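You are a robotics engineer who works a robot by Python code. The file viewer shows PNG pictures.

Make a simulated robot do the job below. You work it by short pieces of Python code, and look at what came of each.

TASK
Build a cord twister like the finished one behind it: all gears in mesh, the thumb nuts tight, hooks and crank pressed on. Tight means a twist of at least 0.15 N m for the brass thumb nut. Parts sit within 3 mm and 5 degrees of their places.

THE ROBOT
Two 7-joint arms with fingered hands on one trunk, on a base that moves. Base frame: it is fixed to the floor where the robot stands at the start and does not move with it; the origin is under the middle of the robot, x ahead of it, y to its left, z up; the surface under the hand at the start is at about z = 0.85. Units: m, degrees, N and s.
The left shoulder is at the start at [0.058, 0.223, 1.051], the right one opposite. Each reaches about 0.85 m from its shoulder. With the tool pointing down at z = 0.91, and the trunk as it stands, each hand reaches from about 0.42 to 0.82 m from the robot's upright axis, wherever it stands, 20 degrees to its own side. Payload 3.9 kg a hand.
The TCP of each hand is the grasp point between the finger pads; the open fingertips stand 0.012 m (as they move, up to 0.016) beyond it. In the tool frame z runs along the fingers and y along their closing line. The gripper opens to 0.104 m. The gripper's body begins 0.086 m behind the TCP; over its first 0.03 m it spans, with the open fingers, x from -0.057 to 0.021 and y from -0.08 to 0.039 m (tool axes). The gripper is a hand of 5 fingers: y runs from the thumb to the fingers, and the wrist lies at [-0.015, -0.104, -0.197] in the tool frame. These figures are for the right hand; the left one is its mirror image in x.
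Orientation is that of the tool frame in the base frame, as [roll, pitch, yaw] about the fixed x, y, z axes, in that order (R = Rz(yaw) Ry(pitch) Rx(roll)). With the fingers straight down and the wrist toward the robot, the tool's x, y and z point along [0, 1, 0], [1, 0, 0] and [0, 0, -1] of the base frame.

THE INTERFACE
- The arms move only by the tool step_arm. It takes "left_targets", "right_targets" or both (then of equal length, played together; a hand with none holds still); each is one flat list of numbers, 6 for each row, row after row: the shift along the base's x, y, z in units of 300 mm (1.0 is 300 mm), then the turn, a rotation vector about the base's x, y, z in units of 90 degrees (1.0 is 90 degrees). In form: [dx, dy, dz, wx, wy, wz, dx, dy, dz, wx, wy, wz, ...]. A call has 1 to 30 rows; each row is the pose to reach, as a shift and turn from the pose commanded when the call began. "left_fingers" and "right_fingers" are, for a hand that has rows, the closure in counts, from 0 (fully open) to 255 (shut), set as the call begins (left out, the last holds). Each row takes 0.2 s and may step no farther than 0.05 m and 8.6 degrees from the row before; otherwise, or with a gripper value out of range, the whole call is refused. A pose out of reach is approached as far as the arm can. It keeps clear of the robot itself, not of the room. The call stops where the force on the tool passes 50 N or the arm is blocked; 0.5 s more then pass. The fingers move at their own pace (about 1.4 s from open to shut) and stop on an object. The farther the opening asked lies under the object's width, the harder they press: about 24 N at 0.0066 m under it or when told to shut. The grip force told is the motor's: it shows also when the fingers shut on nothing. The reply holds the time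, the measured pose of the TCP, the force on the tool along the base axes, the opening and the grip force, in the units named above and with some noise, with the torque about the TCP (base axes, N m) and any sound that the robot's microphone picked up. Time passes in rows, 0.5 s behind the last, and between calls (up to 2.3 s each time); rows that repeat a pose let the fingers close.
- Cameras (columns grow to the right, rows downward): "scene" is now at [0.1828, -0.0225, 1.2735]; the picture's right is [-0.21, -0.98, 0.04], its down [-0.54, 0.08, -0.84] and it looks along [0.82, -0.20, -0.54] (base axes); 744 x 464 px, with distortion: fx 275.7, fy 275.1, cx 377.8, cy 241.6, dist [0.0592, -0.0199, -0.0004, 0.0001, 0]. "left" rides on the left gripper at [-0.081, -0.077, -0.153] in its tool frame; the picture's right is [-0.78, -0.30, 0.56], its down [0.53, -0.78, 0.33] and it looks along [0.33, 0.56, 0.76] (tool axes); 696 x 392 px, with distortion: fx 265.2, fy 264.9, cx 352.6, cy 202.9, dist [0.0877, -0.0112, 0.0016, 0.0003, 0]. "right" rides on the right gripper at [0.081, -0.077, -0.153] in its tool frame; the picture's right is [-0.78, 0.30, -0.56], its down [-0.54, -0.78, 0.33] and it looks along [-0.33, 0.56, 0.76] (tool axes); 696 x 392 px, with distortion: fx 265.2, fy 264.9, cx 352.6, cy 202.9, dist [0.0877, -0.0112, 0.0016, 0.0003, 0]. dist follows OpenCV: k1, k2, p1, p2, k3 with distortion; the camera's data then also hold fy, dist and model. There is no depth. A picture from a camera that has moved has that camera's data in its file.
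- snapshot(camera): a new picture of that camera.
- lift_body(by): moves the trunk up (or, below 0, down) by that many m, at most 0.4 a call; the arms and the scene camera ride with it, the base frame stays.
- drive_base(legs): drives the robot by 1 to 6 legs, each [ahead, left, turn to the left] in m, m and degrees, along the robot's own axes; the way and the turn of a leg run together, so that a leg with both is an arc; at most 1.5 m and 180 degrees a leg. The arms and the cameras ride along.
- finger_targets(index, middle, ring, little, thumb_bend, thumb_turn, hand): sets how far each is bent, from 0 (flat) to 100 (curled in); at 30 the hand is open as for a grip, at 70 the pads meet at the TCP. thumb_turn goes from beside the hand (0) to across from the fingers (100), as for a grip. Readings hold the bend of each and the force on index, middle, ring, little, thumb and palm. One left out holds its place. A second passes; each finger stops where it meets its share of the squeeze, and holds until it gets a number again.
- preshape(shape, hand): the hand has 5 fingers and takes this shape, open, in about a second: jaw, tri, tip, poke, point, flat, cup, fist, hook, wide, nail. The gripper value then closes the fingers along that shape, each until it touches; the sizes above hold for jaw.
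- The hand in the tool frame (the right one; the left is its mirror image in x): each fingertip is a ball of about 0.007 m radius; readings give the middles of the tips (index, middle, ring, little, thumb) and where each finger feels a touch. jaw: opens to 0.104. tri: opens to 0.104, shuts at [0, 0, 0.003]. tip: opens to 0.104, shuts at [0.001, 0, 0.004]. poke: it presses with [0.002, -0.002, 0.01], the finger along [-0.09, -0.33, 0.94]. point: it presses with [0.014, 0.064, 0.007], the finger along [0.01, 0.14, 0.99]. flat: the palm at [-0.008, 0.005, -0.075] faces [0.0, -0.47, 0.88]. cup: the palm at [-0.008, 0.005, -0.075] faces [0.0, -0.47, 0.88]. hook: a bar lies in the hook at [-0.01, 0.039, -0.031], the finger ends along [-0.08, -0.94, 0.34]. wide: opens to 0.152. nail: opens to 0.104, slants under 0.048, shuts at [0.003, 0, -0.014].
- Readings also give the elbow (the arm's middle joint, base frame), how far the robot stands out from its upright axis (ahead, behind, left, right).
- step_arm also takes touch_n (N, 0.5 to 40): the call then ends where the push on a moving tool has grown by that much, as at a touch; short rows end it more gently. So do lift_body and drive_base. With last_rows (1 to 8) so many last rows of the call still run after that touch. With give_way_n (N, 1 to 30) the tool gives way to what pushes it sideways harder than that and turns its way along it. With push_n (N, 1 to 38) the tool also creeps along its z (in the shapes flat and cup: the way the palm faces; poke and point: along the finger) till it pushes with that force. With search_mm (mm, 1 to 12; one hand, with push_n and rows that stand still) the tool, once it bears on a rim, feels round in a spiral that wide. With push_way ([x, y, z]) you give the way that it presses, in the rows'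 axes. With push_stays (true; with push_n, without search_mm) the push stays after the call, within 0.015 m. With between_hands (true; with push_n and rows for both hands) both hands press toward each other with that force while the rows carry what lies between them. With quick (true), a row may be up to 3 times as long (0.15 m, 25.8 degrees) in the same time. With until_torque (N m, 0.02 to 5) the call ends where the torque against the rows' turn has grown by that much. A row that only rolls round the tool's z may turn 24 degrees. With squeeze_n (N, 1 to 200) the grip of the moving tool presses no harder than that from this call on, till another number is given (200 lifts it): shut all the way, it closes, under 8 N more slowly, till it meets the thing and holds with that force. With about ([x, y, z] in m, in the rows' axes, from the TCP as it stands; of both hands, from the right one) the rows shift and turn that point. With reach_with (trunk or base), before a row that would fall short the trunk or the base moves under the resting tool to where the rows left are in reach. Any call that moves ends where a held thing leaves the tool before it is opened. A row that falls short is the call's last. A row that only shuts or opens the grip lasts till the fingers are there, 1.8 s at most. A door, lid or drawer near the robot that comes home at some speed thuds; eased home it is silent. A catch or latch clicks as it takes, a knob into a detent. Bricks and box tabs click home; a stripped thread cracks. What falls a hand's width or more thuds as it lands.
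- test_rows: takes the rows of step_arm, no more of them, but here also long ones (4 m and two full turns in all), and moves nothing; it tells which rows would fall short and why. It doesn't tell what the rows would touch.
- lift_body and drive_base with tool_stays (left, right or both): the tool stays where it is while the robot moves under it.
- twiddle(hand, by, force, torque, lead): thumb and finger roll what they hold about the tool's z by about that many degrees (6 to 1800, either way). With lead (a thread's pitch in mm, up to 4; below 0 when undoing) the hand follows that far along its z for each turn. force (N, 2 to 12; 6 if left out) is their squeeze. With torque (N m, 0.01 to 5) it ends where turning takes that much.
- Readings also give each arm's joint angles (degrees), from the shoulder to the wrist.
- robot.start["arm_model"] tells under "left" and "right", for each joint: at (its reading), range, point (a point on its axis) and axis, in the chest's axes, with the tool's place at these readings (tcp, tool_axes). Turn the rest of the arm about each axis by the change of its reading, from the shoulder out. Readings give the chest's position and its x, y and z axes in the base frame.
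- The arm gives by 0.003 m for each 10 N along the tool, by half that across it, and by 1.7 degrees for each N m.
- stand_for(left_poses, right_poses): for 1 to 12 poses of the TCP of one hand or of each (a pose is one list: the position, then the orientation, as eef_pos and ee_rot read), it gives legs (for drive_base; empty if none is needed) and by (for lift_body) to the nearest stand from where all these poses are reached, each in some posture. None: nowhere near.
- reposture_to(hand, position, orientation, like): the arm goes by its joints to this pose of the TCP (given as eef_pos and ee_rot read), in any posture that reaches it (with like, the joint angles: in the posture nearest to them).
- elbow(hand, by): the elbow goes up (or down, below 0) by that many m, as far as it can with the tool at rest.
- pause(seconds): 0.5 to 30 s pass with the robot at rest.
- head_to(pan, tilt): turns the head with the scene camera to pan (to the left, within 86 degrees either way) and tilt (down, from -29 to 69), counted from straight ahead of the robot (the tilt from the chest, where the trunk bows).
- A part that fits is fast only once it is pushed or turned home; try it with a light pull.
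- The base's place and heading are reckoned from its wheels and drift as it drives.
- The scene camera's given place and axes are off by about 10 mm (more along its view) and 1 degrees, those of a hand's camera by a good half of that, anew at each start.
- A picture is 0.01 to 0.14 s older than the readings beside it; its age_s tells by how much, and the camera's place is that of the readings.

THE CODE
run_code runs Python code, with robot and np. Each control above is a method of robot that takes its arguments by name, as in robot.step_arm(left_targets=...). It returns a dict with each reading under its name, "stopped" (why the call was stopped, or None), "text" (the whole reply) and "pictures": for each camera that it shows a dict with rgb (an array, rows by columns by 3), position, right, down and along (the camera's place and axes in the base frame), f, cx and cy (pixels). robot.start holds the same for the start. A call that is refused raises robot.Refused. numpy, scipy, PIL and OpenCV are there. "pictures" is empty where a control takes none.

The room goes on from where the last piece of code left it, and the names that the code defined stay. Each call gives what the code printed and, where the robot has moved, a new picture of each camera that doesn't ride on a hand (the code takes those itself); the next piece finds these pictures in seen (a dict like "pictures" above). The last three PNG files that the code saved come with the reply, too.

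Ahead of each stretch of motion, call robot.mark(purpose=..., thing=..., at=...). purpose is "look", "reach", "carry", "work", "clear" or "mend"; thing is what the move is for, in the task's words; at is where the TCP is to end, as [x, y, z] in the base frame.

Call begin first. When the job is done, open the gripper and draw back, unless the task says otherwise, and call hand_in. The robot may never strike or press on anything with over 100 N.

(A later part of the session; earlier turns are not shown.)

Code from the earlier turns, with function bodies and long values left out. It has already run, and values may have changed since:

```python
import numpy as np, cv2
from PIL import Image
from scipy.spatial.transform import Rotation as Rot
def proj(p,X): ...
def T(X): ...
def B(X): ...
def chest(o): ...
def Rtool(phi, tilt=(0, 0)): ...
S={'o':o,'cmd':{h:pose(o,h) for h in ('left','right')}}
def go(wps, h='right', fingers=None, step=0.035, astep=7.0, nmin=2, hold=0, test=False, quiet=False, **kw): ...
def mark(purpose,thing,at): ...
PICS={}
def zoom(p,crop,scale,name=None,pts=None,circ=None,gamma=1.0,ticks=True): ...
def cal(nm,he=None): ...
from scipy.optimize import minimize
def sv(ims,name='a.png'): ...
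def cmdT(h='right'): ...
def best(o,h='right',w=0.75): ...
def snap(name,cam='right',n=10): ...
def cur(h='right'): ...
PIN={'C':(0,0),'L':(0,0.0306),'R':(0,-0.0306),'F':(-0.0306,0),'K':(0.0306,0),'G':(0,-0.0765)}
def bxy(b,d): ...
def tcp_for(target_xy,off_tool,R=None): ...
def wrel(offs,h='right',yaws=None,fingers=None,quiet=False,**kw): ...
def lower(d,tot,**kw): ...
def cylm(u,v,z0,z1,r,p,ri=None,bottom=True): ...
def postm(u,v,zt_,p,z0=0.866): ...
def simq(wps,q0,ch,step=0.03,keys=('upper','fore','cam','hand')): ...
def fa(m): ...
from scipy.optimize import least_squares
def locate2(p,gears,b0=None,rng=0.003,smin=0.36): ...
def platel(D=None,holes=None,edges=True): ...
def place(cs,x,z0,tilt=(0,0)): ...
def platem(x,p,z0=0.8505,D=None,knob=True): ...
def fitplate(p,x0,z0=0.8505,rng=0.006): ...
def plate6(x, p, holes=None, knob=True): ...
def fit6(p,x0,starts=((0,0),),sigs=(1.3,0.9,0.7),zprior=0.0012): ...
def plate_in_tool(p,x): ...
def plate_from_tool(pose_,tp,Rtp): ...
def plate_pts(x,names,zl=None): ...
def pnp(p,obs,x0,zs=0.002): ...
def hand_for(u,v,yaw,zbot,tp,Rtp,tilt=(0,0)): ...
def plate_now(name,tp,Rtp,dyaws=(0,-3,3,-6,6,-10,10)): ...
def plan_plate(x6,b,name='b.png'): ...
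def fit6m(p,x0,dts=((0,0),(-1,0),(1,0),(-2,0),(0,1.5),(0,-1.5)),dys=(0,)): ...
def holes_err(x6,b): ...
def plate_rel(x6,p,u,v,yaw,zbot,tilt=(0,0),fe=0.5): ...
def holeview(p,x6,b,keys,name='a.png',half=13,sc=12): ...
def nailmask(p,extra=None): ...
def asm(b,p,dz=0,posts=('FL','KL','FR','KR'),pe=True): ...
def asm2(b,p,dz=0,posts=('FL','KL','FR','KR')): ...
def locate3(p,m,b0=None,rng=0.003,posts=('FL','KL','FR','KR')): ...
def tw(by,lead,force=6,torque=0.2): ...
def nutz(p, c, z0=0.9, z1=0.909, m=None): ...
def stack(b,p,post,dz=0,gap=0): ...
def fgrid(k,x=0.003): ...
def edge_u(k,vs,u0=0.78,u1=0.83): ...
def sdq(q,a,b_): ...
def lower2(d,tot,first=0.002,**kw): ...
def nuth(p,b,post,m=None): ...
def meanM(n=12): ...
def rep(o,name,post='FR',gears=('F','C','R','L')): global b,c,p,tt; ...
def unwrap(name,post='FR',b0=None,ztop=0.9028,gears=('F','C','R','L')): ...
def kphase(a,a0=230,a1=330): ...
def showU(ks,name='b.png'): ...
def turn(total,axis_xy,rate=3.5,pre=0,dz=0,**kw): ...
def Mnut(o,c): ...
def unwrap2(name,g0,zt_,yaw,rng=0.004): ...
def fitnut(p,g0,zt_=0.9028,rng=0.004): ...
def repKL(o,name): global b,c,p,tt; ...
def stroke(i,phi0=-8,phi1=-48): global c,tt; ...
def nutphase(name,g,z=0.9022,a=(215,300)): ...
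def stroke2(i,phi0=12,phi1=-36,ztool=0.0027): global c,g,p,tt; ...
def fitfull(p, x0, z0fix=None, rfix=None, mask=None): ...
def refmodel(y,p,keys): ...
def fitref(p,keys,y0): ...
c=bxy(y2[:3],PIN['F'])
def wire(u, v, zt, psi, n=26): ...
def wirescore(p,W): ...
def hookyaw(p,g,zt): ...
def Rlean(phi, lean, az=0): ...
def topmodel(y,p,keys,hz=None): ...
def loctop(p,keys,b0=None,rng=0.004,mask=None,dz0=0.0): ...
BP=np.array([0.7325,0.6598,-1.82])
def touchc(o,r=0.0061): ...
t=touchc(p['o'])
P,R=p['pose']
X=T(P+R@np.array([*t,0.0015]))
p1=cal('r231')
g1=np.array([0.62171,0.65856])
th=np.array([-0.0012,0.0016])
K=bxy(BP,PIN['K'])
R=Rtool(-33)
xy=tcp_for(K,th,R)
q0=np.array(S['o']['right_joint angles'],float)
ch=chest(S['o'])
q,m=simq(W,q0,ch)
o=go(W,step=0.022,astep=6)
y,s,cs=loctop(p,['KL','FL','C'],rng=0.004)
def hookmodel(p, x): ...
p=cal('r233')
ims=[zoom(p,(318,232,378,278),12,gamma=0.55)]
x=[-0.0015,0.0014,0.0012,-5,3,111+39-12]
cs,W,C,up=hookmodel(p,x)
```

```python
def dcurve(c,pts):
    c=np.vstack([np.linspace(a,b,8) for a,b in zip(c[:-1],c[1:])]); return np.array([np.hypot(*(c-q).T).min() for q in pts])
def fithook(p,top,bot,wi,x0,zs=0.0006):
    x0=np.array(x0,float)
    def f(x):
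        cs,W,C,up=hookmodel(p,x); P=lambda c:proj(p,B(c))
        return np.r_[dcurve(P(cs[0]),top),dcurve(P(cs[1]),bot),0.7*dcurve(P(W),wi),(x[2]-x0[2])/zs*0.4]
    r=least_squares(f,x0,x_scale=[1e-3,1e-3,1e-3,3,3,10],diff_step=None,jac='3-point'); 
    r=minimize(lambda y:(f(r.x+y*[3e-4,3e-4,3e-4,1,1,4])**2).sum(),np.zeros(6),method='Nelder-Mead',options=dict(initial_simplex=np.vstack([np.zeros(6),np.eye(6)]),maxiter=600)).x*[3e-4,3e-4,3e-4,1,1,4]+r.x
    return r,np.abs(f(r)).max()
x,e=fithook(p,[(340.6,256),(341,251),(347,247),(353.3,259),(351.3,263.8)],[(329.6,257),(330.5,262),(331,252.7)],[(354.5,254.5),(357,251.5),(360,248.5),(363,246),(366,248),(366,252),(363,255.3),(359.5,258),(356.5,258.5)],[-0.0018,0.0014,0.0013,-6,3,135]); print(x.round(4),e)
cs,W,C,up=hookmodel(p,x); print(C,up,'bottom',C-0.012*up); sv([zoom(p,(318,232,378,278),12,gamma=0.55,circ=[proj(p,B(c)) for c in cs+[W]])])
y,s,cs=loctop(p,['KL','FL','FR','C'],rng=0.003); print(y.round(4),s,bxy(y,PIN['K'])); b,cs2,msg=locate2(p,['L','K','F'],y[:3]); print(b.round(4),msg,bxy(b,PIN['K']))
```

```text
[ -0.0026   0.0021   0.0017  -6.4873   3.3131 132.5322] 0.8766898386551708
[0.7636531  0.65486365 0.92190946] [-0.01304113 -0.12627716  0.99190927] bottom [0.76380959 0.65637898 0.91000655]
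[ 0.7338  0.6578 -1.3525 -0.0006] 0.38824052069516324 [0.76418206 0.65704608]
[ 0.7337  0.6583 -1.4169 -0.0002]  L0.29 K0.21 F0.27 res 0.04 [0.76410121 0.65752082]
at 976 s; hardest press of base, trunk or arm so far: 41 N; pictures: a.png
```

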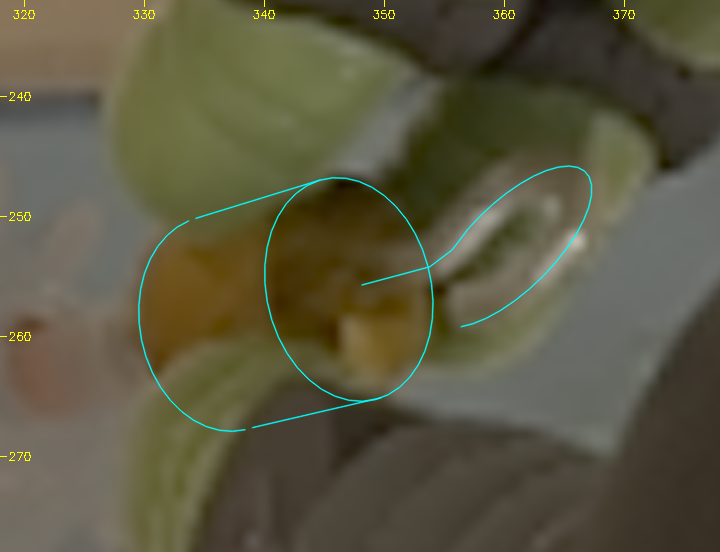

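```python
print(PICS['r232']['o']['right_fingertips'],S['o']['right_fingertips'])
def pivot(Cb,rotT,d,n=3,**kw):
    # turn the tool by rotT (bench rotvec) about bench point Cb and shift by d
    P,R=S['cmd']['right']; Pm=cur(); W=[]
    for a in np.linspace(0,1,n+1)[1:]:
        Q=Rot.from_rotvec(np.array(rotT)*a).as_matrix(); W.append((T(P)+(Q@(Pm-Cb)-(Pm-Cb))+np.array(d)*a,Rot.from_rotvec(B(np.array(rotT)*a)).as_matrix()@R))
    return go(W[-1:],nmin=n,**kw)
Cb=C-0.012*up; rv=np.cross(up,[0,0,1])*0.85; e=cmdT()-cur()
d=np.r_[np.array([0.7641,0.6573])-Cb[:2]-0.5*e[:2],0.9038-Cb[2]-0.5*e[2]]; print(rv,d)
o=pivot(Cb,rv,d,n=3); print(o['right_touch'])
p=snap('r234'); y,s,cs=loctop(p,['KL','FL','FR','C'],rng=0.003); print(y.round(4),s,bxy(y,PIN['K'])); b,cs2,msg=locate2(p,['L','K','F'],y[:3]); print(b.round(4),msg,bxy(b,PIN['K']))
cs,W,C,up=hookmodel(p,x); print(C,up,'bottom',C-0.012*up); sv([zoom(p,(312,232,378,278),11,gamma=0.55),zoom(p,(312,232,378,278),11,gamma=0.55,circ=[proj(p,B(c)) for c in cs+[W]+postm(*bxy(b,PIN['K']),0.902,p,0.891)])])
```

```text
[[0.0091, 0.0077, 0.0034], [-0.0086, 0.0078, 0.0042], [-0.0248, -0.0069, -0.0604], [-0.0355, -0.0078, -0.066], [0.0014, -0.0105, 0.003]] [[0.0079, 0.0072, 0.0044], [-0.0088, 0.0082, 0.0047], [-0.0251, -0.0055, -0.0655], [-0.036, -0.0046, -0.0701], [-0.0004, -0.0106, 0.0036]]
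[-0.10733559  0.01108496  0.        ] [ 0.00085242 -0.00033605 -0.00589534]
pos [0.764  0.6613 0.9167] read [ 0.3  0.9 -0.8] cmd [-0.8  0.5  0.1] phi -33.2 z [-0.014 -0.102] F [ 0.3  0.5 -0.1] M [-0.01  0.02  0.  ] open 0.0037 ff [3.1, 3.3, 0.0, 0.0, 5.2, 0.0]
  q [36, 80, -56, 80, -130, 90, -66] clr 0.045 wall elb [0.583 0.456 1.216] t 977.4
[[0.0048, 0.0054, 0.003], [-0.0051, 0.0055, 0.0042], None, None, [-0.0002, -0.0044, 0.0022]]
[ 0.733   0.6585 -1.0374 -0.0009] 0.32691243854253094 [0.76341752 0.65795234]
[ 0.7338  0.6603 -0.67    0.0008]  L0.29 K0.23 F0.27 res 0.33 [0.76417856 0.65996179]
[0.76432676 0.657793   0.91537889] [-0.00000247 -0.02396442  0.99971281] bottom [0.76432679 0.65808057 0.90338233]
at 977 s; hardest press of base, trunk or arm so far: 41 N; pictures: scene, a.png
```

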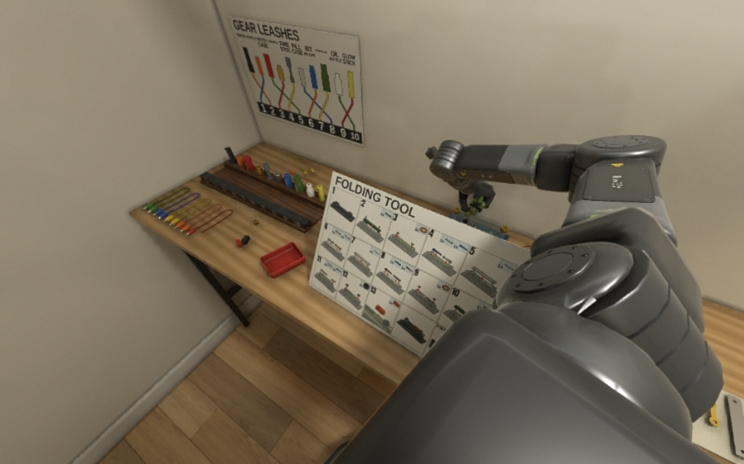

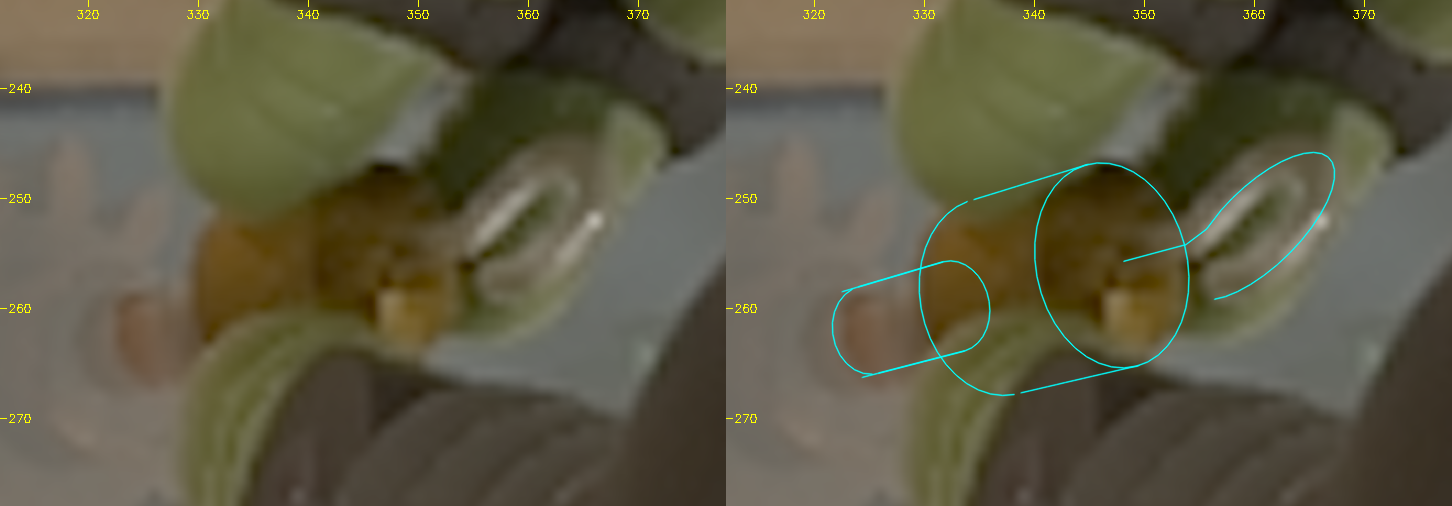

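```python
o=lower((-0.0004,0),0.009,touch_n=2.0); print(o['right_touch'],o['right_fingertips'])
p=snap('r235'); cs,W,C,up=hookmodel(p,x); print(C,up,'bottom',C-0.012*up); y,s,c2=loctop(p,['KL','FL','FR','C'],rng=0.003); print(y.round(4),s,bxy(y,PIN['K']))
sv([zoom(p,(312,232,378,278),11,gamma=0.55),zoom(p,(312,232,378,278),11,gamma=0.55,circ=[proj(p,B(c)) for c in cs+[W]+postm(*bxy(y,PIN['K']),0.902+y[3],p,0.891+y[3])])])
```

```text
pos [0.7631 0.6605 0.9141] read [-0.1  0.8  0.2] cmd [-0.   0.3  0.1] phi -33.3 z [-0.014 -0.103] F [-0.1 -0.1  1.2] M [-0.01  0.01 -0.02] open 0.0028 ff [3.3, 3.7, 0.0, 0.0, 5.3, 0.1]
  q [36, 80, -56, 80, -130, 90, -66] clr 0.046 wall elb [0.583 0.456 1.215] t 979.1
  STOPPED: stopped in row 6 (right hand): the force on the tool changed by as much as was asked; the commanded pose now l
[[0.0052, 0.0052, 0.0031], [-0.005, 0.0052, 0.0047], None, None, [-0.0004, -0.0044, 0.0022]] [[0.0085, 0.0078, 0.0028], [-0.0091, 0.0083, 0.0045], [-0.0251, -0.0055, -0.0655], [-0.036, -0.0046, -0.0701], [-0.0001, -0.0091, 0.0032]]
[0.76339879 0.65703266 0.91274128] [-0.00067739 -0.02284572  0.99973877] bottom [0.76340692 0.65730681 0.90074441]
[ 0.7331  0.6578 -1.141  -0.0004] 0.33478419470985465 [0.76344939 0.65718327]
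at 979 s; hardest press of base, trunk or arm so far: 41 N; pictures: scene, a.png
```

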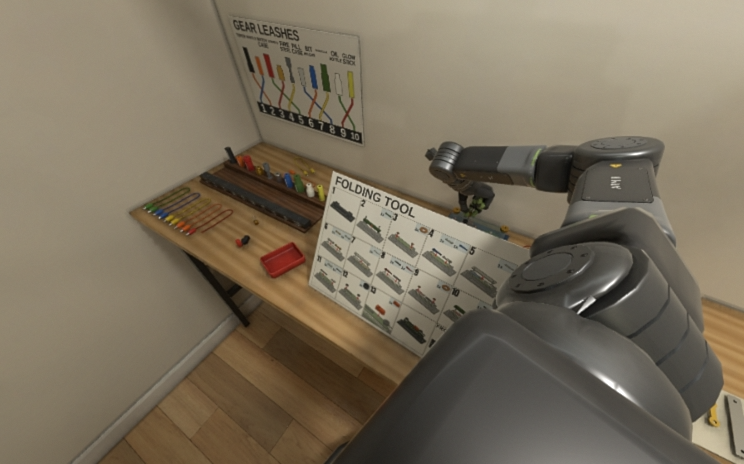

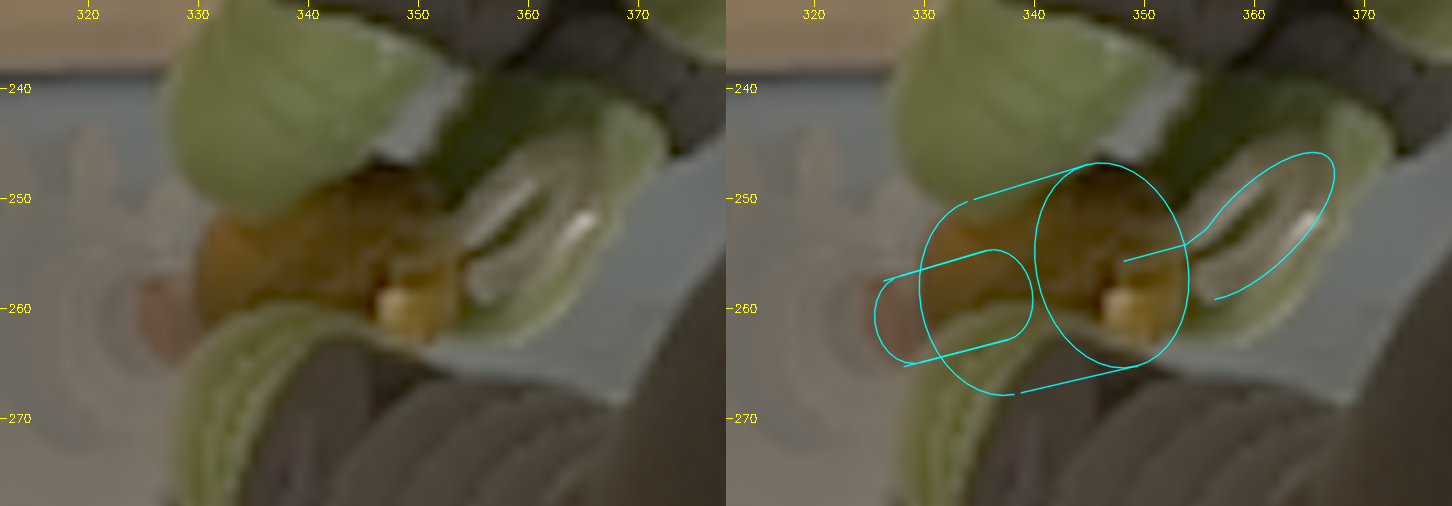

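```python
K=bxy(y,PIN['K']); mark('work','hook',(*cur()[:2],0.907)); z0=cur()[2]
o=wrel([(0,0,0)]*7,fingers=253,squeeze_n=10,push_n=7,push_way=[0,0,-1]); print(o['right_touch'],o['right_fingertips'],'dz',round(cur()[2]-z0,4))
p=snap('r236'); cs,W,C,up=hookmodel(p,x); print(C,up,'bottom',C-0.012*up); y,s,c2=loctop(p,['KL','FL','FR','C'],rng=0.003); print(y.round(4),s,bxy(y,PIN['K']))
sv([zoom(p,(312,232,378,278),11,gamma=0.55),zoom(p,(312,232,378,278),11,gamma=0.55,circ=[proj(p,B(c)) for c in cs+[W]+postm(*bxy(y,PIN['K']),0.902+y[3],p,0.891+y[3])])])
```

```text
pos [0.7641 0.6611 0.9102] read [0.3 1.8 0.7] cmd [0.1 0.6 0.2] phi -33.4 z [-0.011 -0.102] F [ 0.1 -0.   5.5] M [-0.03 -0.03 -0.01] open 0.0045 ff [5.8, 7.6, 0.0, 0.0, 9.7, 0.0]
  q [36, 80, -56, 79, -131, 89, -66] clr 0.046 wall elb [0.582 0.457 1.212] t 981.6
[[0.0055, 0.0054, 0.0023], [-0.0057, 0.0044, 0.0036], None, None, [0.0015, -0.0048, 0.0021]] [[0.0095, 0.0086, 0.0033], [-0.0079, 0.007, 0.0035], [-0.025, -0.0038, -0.0652], [-0.0358, -0.0056, -0.0703], [0.0005, -0.009, 0.0028]] dz -0.0039
[0.76440524 0.65757838 0.90881091] [-0.0038621  -0.02432594  0.99969662] bottom [0.76445159 0.65787029 0.89681455]
[ 0.7338  0.6579 -1.0814 -0.0011] 0.31360180093651197 [0.76423986 0.65728906]
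at 982 s; hardest press of base, trunk or arm so far: 41 N; pictures: scene, a.png
```

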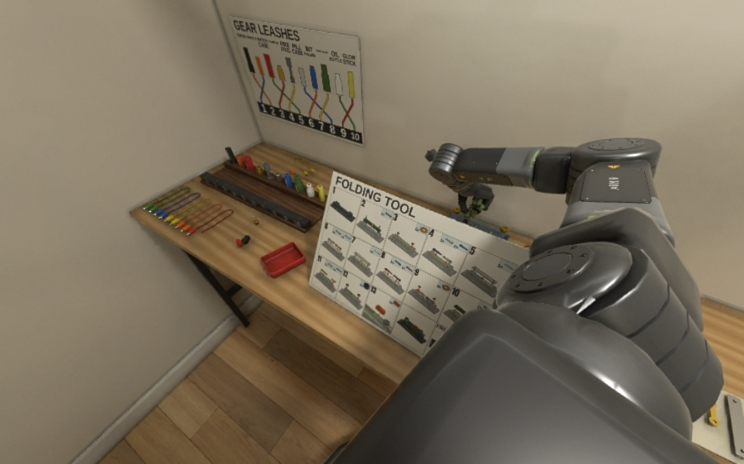

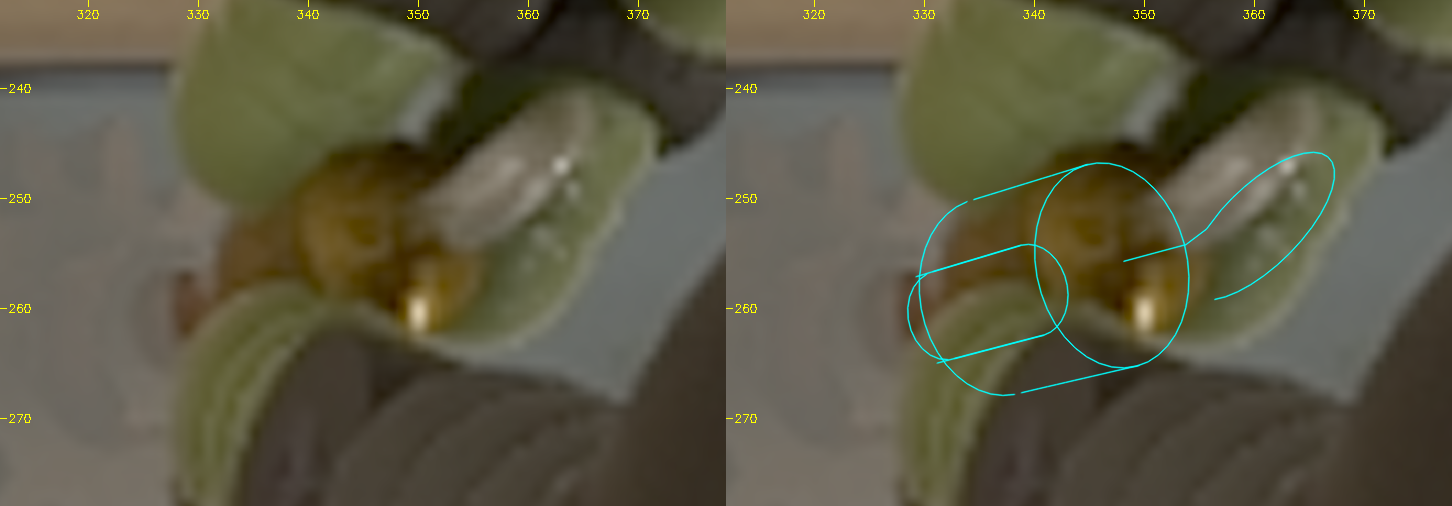

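```python
p=cal('r236')
x2,e=fithook(p,[(338.6,253),(340,248),(343.5,245.3),(347,245),(355.3,256),(354,260.5),(350.5,262.7),(339.5,257.5)],[(332,257),(333,253)],[(351.5,252),(356,248.5),(361,244),(364,243),(363.5,247),(359,251),(355,253)],[-0.0003,0.0012,-0.0015,3,8,115],zs=0.0012); print(x2.round(4),e)
cs,W,C,up=hookmodel(p,x2); print(C,up,'bottom',C-0.012*up)
sv([zoom(p,(318,232,378,278),12,gamma=0.5),zoom(p,(318,232,378,278),12,gamma=0.5,circ=[proj(p,B(c)) for c in cs+[W]+postm(*bxy(y,PIN['K']),0.902+y[3],p,0.891+y[3])])])
zoom(p,(230,190,470,380),5,'b.png',gamma=0.6,circ=[proj(p,B(c)) for c in c2])
pl=snap('l_a','left'); Image.fromarray(pl['rgb']).resize((1392,784),Image.BICUBIC).save('c.png')
```

```text
[ -0.0006   0.002   -0.0016   5.5936  -1.3431 124.7405] 0.8024014671728751
[0.76543337 0.65968801 0.91187222] [0.04470677 0.19471454 0.97984057] bottom [0.76489689 0.65735143 0.90011413]
at 982 s; hardest press of base, trunk or arm so far: 41 N; pictures: a.png, b.png, c.png
```

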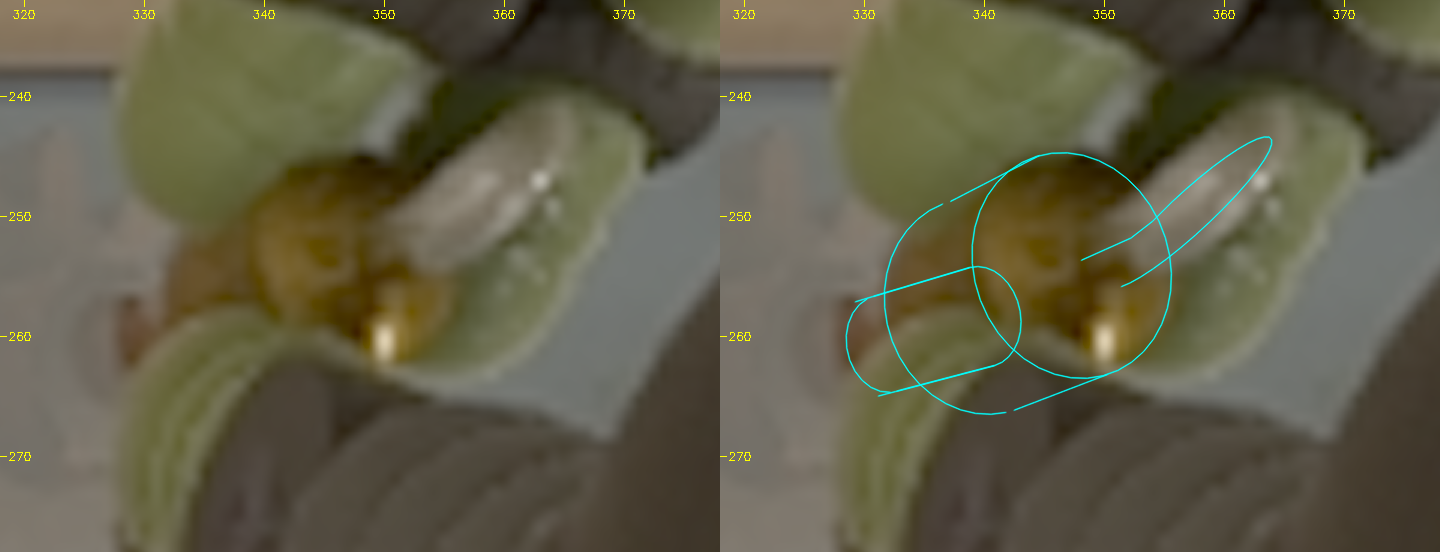

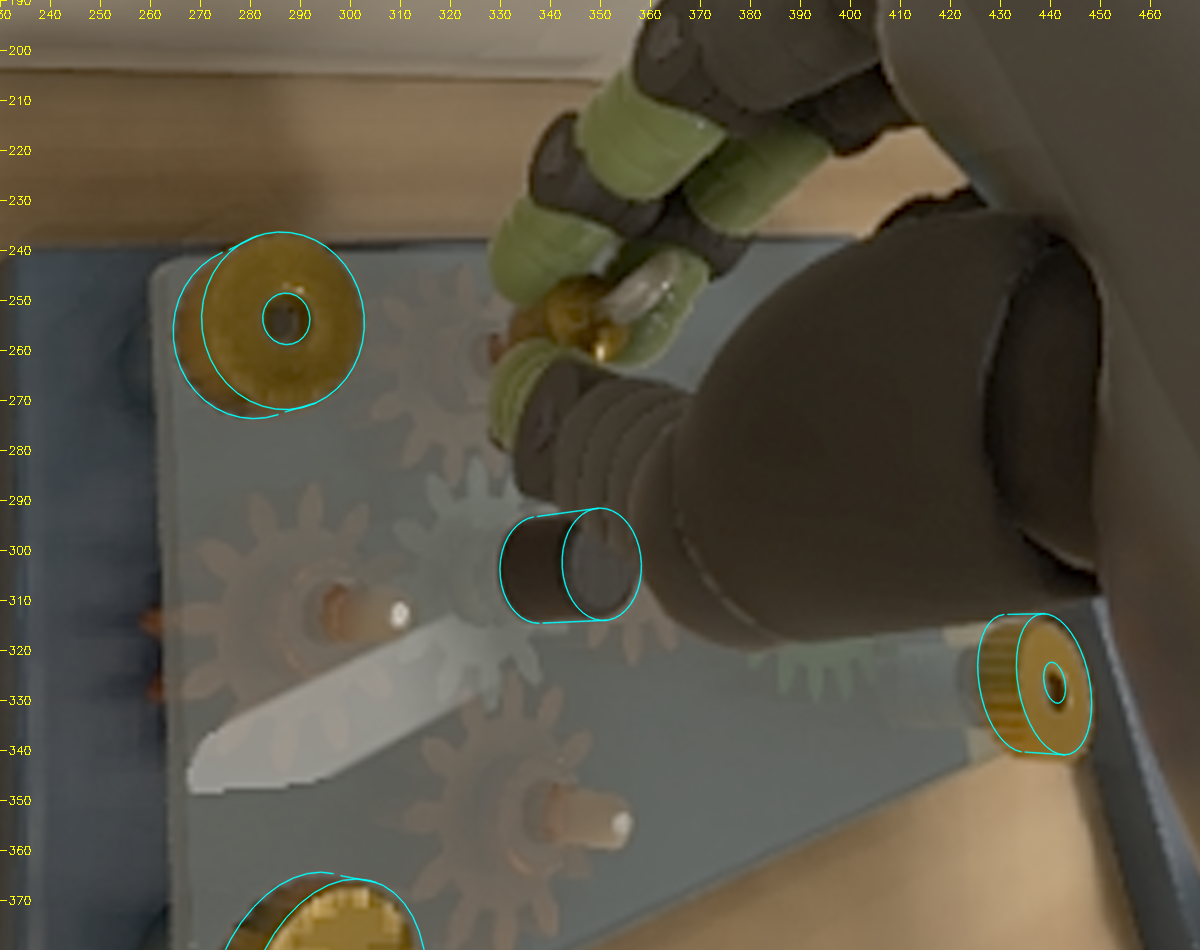

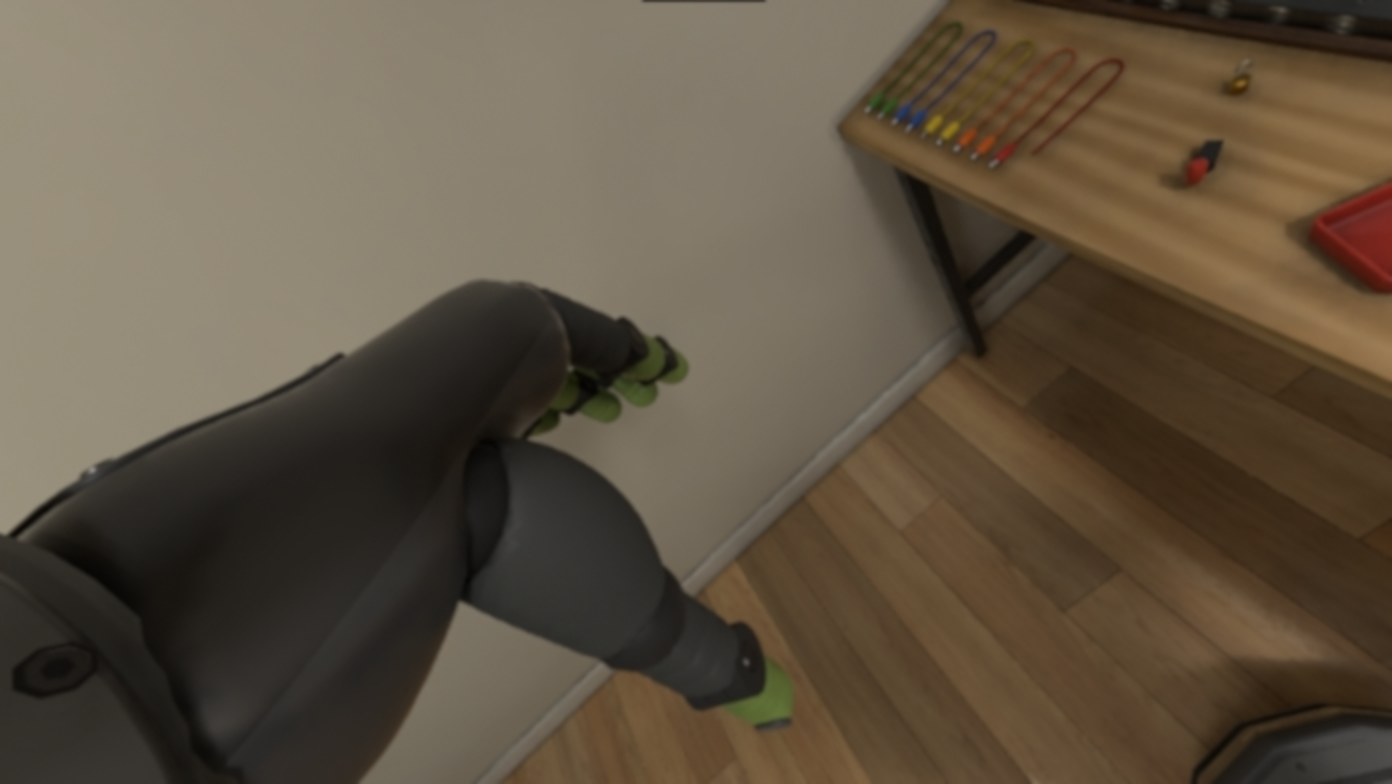

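```python
Cb=C-0.012*up; rv=np.cross(up,[0,0,1])*0.85; z0=cur()[2]; print(np.degrees(rv))
o=pivot(Cb,rv,(0,0,0),n=5,hold=2,push_n=4,push_way=[0,0,-1]); S['cmd']['right']=best(o,'right',0.5); print(o['right_touch'],o['right_fingertips'],'dz',round(cur()[2]-z0,4))
p=snap('r237'); cs,W,C,up=hookmodel(p,x2); print(C,up,'bottom',C-0.012*up); y,s,c2=loctop(p,['KL','FL','FR','C'],rng=0.003); print(y.round(4),s,bxy(y,PIN['K']))
def hv(p,x,y,pin,name='a.png'):
    cs,W,C,up=hookmodel(p,x); sv([zoom(p,(318,230,378,278),12,gamma=0.5),zoom(p,(318,230,378,278),12,gamma=0.5,circ=[proj(p,B(c)) for c in cs+[W]+postm(*bxy(y,PIN[pin]),0.902+y[3],p,0.891+y[3])])],name)
hv(p,x2,y,'K')
```

```text
[ 9.48287318 -2.17728285  0.        ]
pos [0.7633 0.6588 0.9104] read [-0.1  1.6 -0.1] cmd [-0.1  1.6 -0.1] phi -33.5 z [0.029 0.061] F [ 0.3 -0.5  5.1] M [-0.01  0.01 -0.02] open 0.0044 ff [6.0, 6.2, 0.0, 0.0, 9.5, 0.0]
  q [31, 86, -57, 87, -128, 78, -56] clr 0.052 wall elb [0.584 0.431 1.241] t 983.1
[[0.0062, 0.0059, 0.0023], [-0.0048, 0.0036, 0.0038], None, None, [0.001, -0.0038, 0.0018]] [[0.0095, 0.0086, 0.0033], [-0.0084, 0.0081, 0.0035], [-0.025, -0.0038, -0.0652], [-0.0358, -0.0056, -0.0703], [0.0005, -0.009, 0.0028]] dz 0.0002
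[0.7645897  0.65719734 0.91191614] [0.00547358 0.03278785 0.99944735] bottom [0.76452402 0.65680389 0.89992277]
[ 0.733   0.6577 -1.1534 -0.0018] 0.32943918860331434 [0.76340902 0.65706833]
at 983 s; hardest press of base, trunk or arm so far: 41 N; pictures: scene, a.png
```

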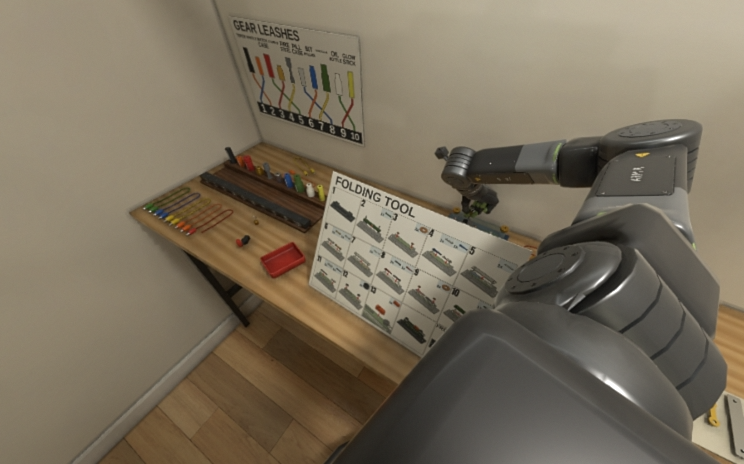

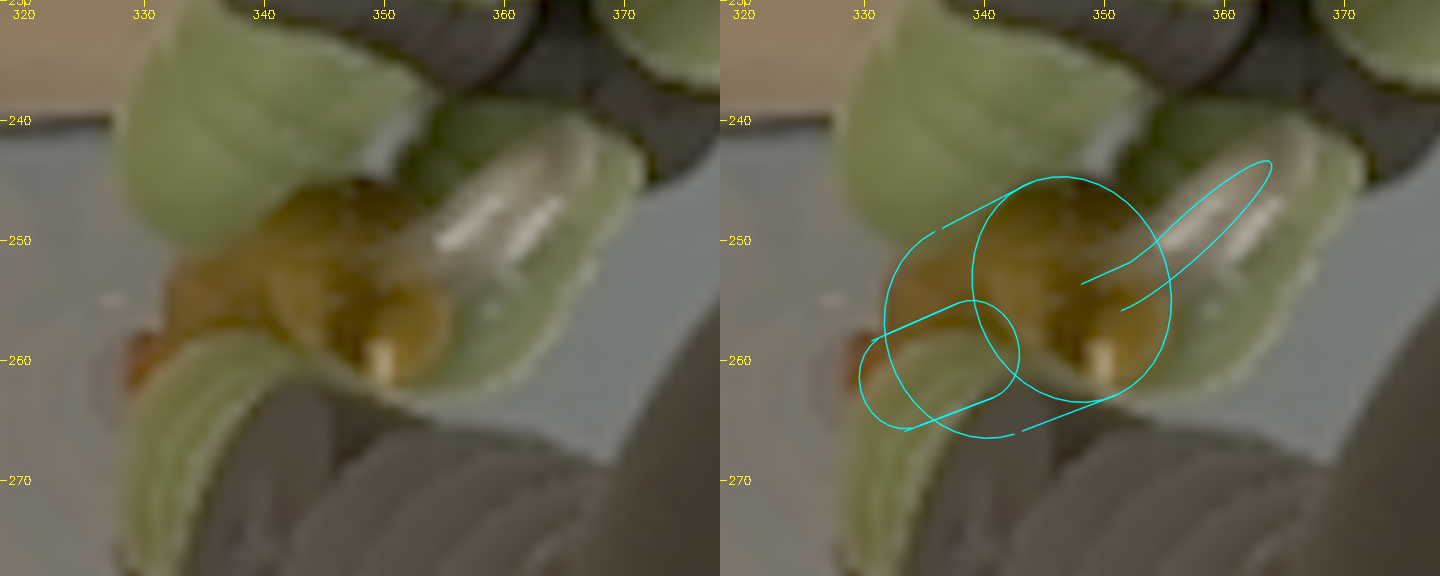

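```python
p=cal('r237')
x3,e=fithook(p,[(340,253),(341,248.5),(344,245.5),(348,244.8),(355.5,256),(354.2,260),(351,262.3),(341.5,257.5)],[(331.8,257),(332.3,253)],[(351,251.7),(354.5,250.3),(357,248),(359.5,246),(362.5,243),(365,241.5),(366,244),(364,247),(361,251),(358.5,253.3)],[-0.0006,0.002,-0.0016,4,6,125],zs=0.0012); print(x3.round(4),e)
cs,W,C,up=hookmodel(p,x3); print(C,up,'bottom',C-0.012*up); hv(p,x3,y,'K')
b,cs2,msg=locate2(p,['L','K','F'],y[:3]); print(b.round(4),msg,bxy(b,PIN['K']))
p1=cal('r231'); sv([zoom(p1,(318,230,378,278),12,gamma=0.5),zoom(p,(318,230,378,278),12,gamma=0.5)],'b.png')
```

```text
[ -0.0014   0.0029  -0.0008   1.3541   2.5485 130.4902] 0.3901276606291892
[0.76493454 0.65604455 0.91113443] [ 0.02116311 -0.06626111  0.99757786] bottom [0.76468058 0.65683968 0.8991635 ]
[ 0.7331  0.6587 -1.1953 -0.0003]  L0.27 K0.16 F0.28 res 0.05 [0.7634627  0.65810148]
at 983 s; hardest press of base, trunk or arm so far: 41 N; pictures: a.png, b.png
```

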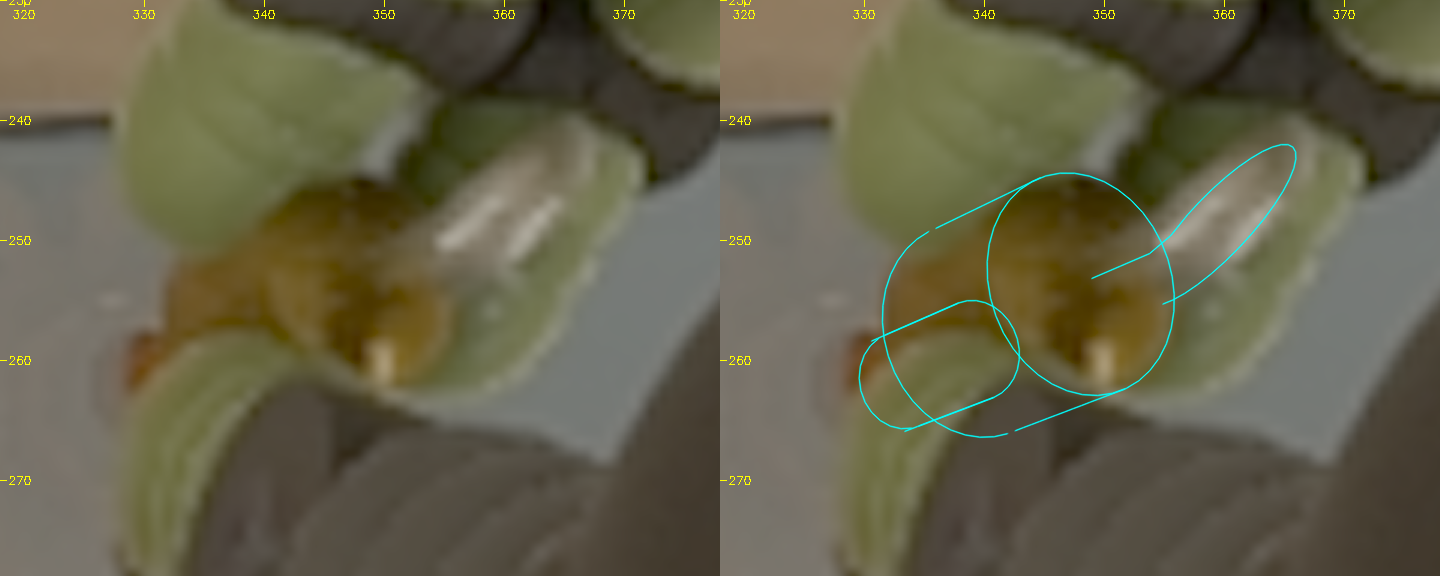

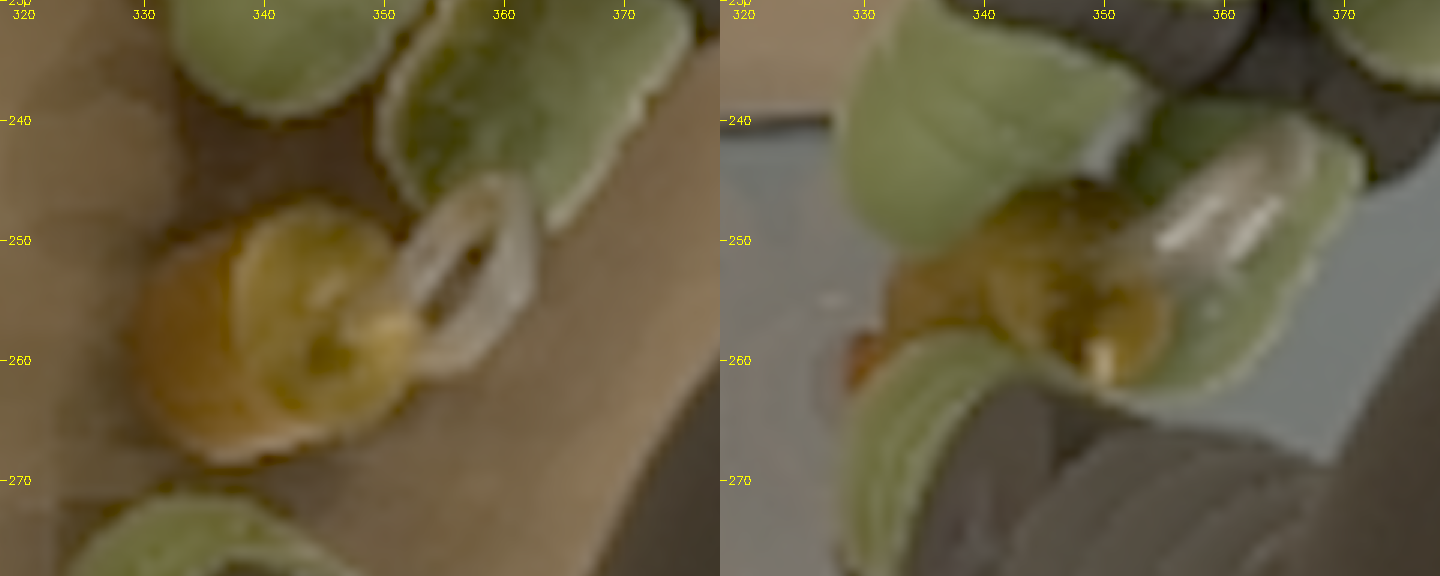

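```python
z0=cur()[2]; print(cmdT()-cur()); e=(cmdT()-cur())[:2]; d=np.array([-0.0014,0.0005])-0.5*e
o=wrel([(d[0]*a,d[1]*a,0) for a in (0.35,0.7,1,1,1)],push_n=5,push_way=[0,0,-1]); print(o['right_touch'],o['right_fingertips'],'dz',round(cur()[2]-z0,4))
p=snap('r238'); cs,W,C,up=hookmodel(p,x3); print(C,up,'bottom',C-0.012*up); y,s,c2=loctop(p,['KL','FL','FR','C'],rng=0.003); print(y.round(4),s,bxy(y,PIN['K'])); hv(p,x3,y,'K')
```

```text
[-0.00001926  0.00054783 -0.00003891]
pos [0.7626 0.6582 0.9106] read [0.1 1.2 0. ] cmd [0.  0.4 0. ] phi -33.5 z [0.031 0.06 ] F [ 0.9 -0.3  4.6] M [-0.01 -0.01 -0.02] open 0.0044 ff [6.8, 6.7, 0.0, 0.0, 9.1, 0.0]
  q [31, 86, -57, 87, -128, 78, -55] clr 0.053 wall elb [0.584 0.43  1.241] t 984.3
[[0.0061, 0.0041, 0.003], [-0.0052, 0.0046, 0.0036], None, None, [0.001, -0.0036, 0.0018]] [[0.0095, 0.0086, 0.0033], [-0.0084, 0.0081, 0.0035], [-0.025, -0.0038, -0.0652], [-0.0358, -0.0056, -0.0703], [0.0005, -0.009, 0.0028]] dz 0.0002
[0.7642649  0.65537273 0.91131066] [ 0.01914427 -0.06520578  0.99768818] bottom [0.76403517 0.6561552  0.8993384 ]
[ 0.7332  0.657  -1.2743 -0.0018] 0.3340814570719251 [0.7635849  0.65630439]
at 984 s; hardest press of base, trunk or arm so far: 41 N; pictures: scene, a.png
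```

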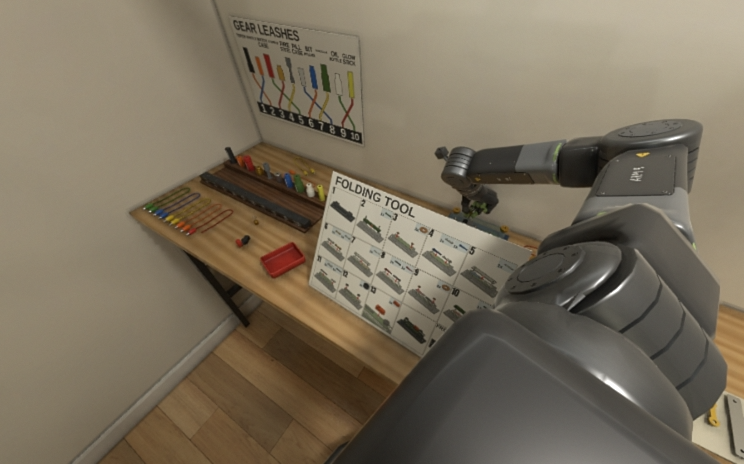

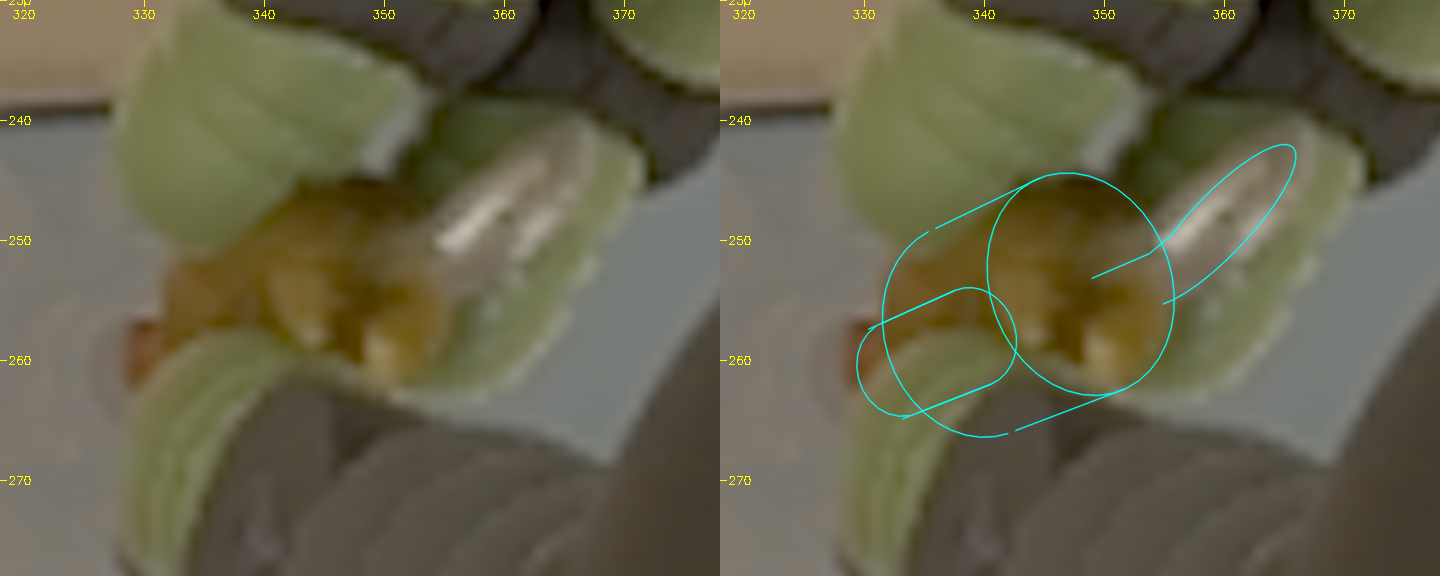

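```python
z0=cur()[2]
o=wrel([(0,0,0),(0,0,0),(0,0,0)]+[(-0.0002,0.0002,-z) for z in (0.0007,0.0014,0.0021,0.0028,0.0033,0.0033)],fingers=255,squeeze_n=19); print(o['right_touch'],o['right_fingertips'],'dz',round(cur()[2]-z0,4))
p=snap('r239'); cs,W,C,up=hookmodel(p,x3); print(C,up,'bottom',C-0.012*up); y,s,c2=loctop(p,['KL','FL','FR','C'],rng=0.003); print(y.round(4),s,bxy(y,PIN['K'])); hv(p,x3,y,'K')
```

```text
pos [0.7618 0.6593 0.9055] read [ 1.1  2.1 -0.5] cmd [ 0.6 -0.6  1.8] phi -33.4 z [0.027 0.062] F [ 0.3  0.6 -0.4] M [-0.01  0.   -0.02] open 0.003 ff [14.8, 11.6, 0.0, 0.0, 15.4, 0.0]
  q [31, 86, -58, 87, -128, 78, -55] clr 0.054 wall elb [0.584 0.431 1.239] t 986.3
[[0.0049, 0.0063, 0.0033], [-0.0068, 0.0053, 0.0033], None, None, [-0.0001, -0.0025, 0.0027]] [[0.0086, 0.0089, 0.0044], [-0.01, 0.0041, 0.0032], [-0.025, -0.0038, -0.0652], [-0.0358, -0.0056, -0.0703], [-0.0004, -0.0074, 0.0018]] dz -0.0051
[0.76348047 0.65655025 0.90617586] [ 0.02300347 -0.06701443  0.9974868 ] bottom [0.76320443 0.65735442 0.89420602]
[ 0.7336  0.6571 -1.2789 -0.0013] 0.3283603440514648 [0.76395431 0.65643952]
at 986 s; hardest press of base, trunk or arm so far: 41 N; pictures: scene, a.png
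```

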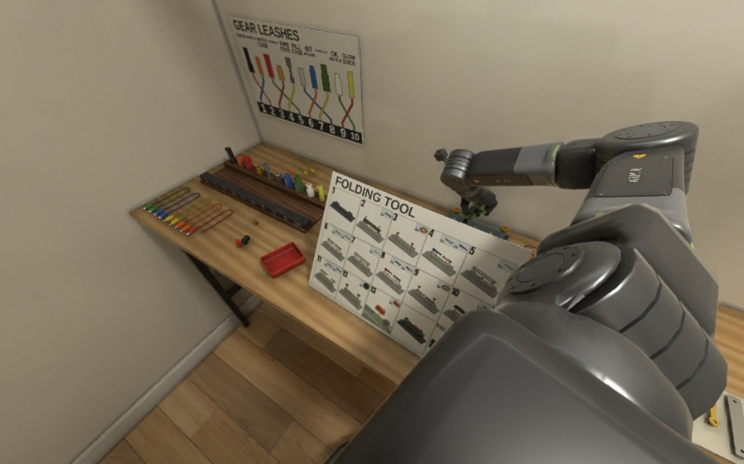

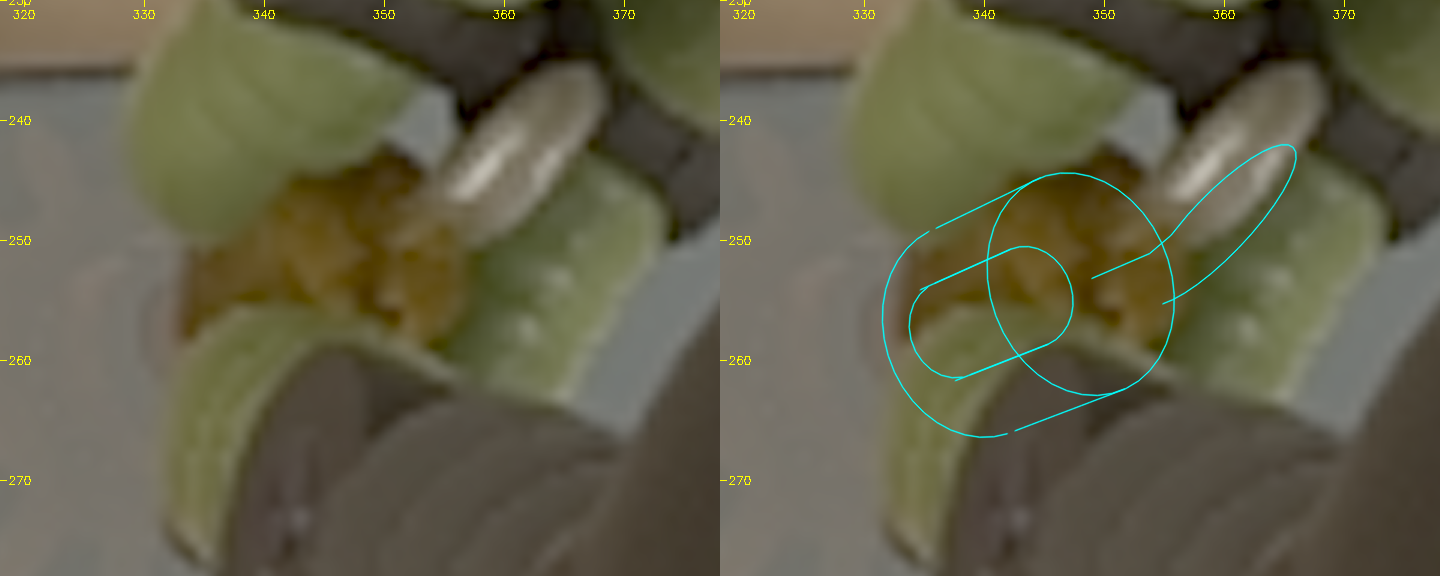

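```python
z0=cur()[2]
o=wrel([(0,0,-z) for z in np.arange(0.0008,0.0081,0.0008)],touch_n=13); print(o['right_touch'],o['right_fingertips'],'dz',round(cur()[2]-z0,4)); print(o['text'][-600:])
p=snap('r240'); cs,W,C,up=hookmodel(p,x3); print(C,up,'bottom',C-0.012*up); y,s,c2=loctop(p,['KL','FL','FR','C'],rng=0.003); print(y.round(4),s,bxy(y,PIN['K'])); 
c=bxy(y,PIN['K']); cs=cylm(*c,0.8935+y[3],0.9055+y[3],0.0065,p)+[wire(*c,0.9055+y[3],130)]
sv([zoom(p,(322,225,382,273),12,gamma=0.5),zoom(p,(322,225,382,273),12,gamma=0.5,circ=[proj(p,B(c)) for c in cs])])
```

```text
pos [0.7578 0.6667 0.9036] read [-1.2 -0.  -0.2] cmd [-0.4 -0.  -0.1] phi -33.0 z [0.022 0.071] F [-10.    8.3   3.8] M [-0.04 -0.09  0.21] open 0.0004 ff [0.0, 0.1, 0.0, 0.0, 0.1, 0.1]
  q [31, 86, -57, 87, -128, 77, -55] clr 0.058 wall elb [0.584 0.436 1.237] t 988.4
  STOPPED: stopped in row 8 (right hand): the force on the tool changed by as much as was asked; the commanded pose now l
Traceback (most recent call last):
  File "code322", line 3, in <module>
    o=wrel([(0,0,-z) for z in np.arange(0.0008,0.0081,0.0008)],touch_n=13); print(o['right_touch'],o['right_fingertips'],'dz',round(cur()[2]-z0,4)); print(o['text'][-600:])
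                                                                                  ~^^^^^^^^^^^^^^^
KeyError: 'right_touch'
at 988 s; hardest press of base, trunk or arm so far: 41 N; pictures: scene
```

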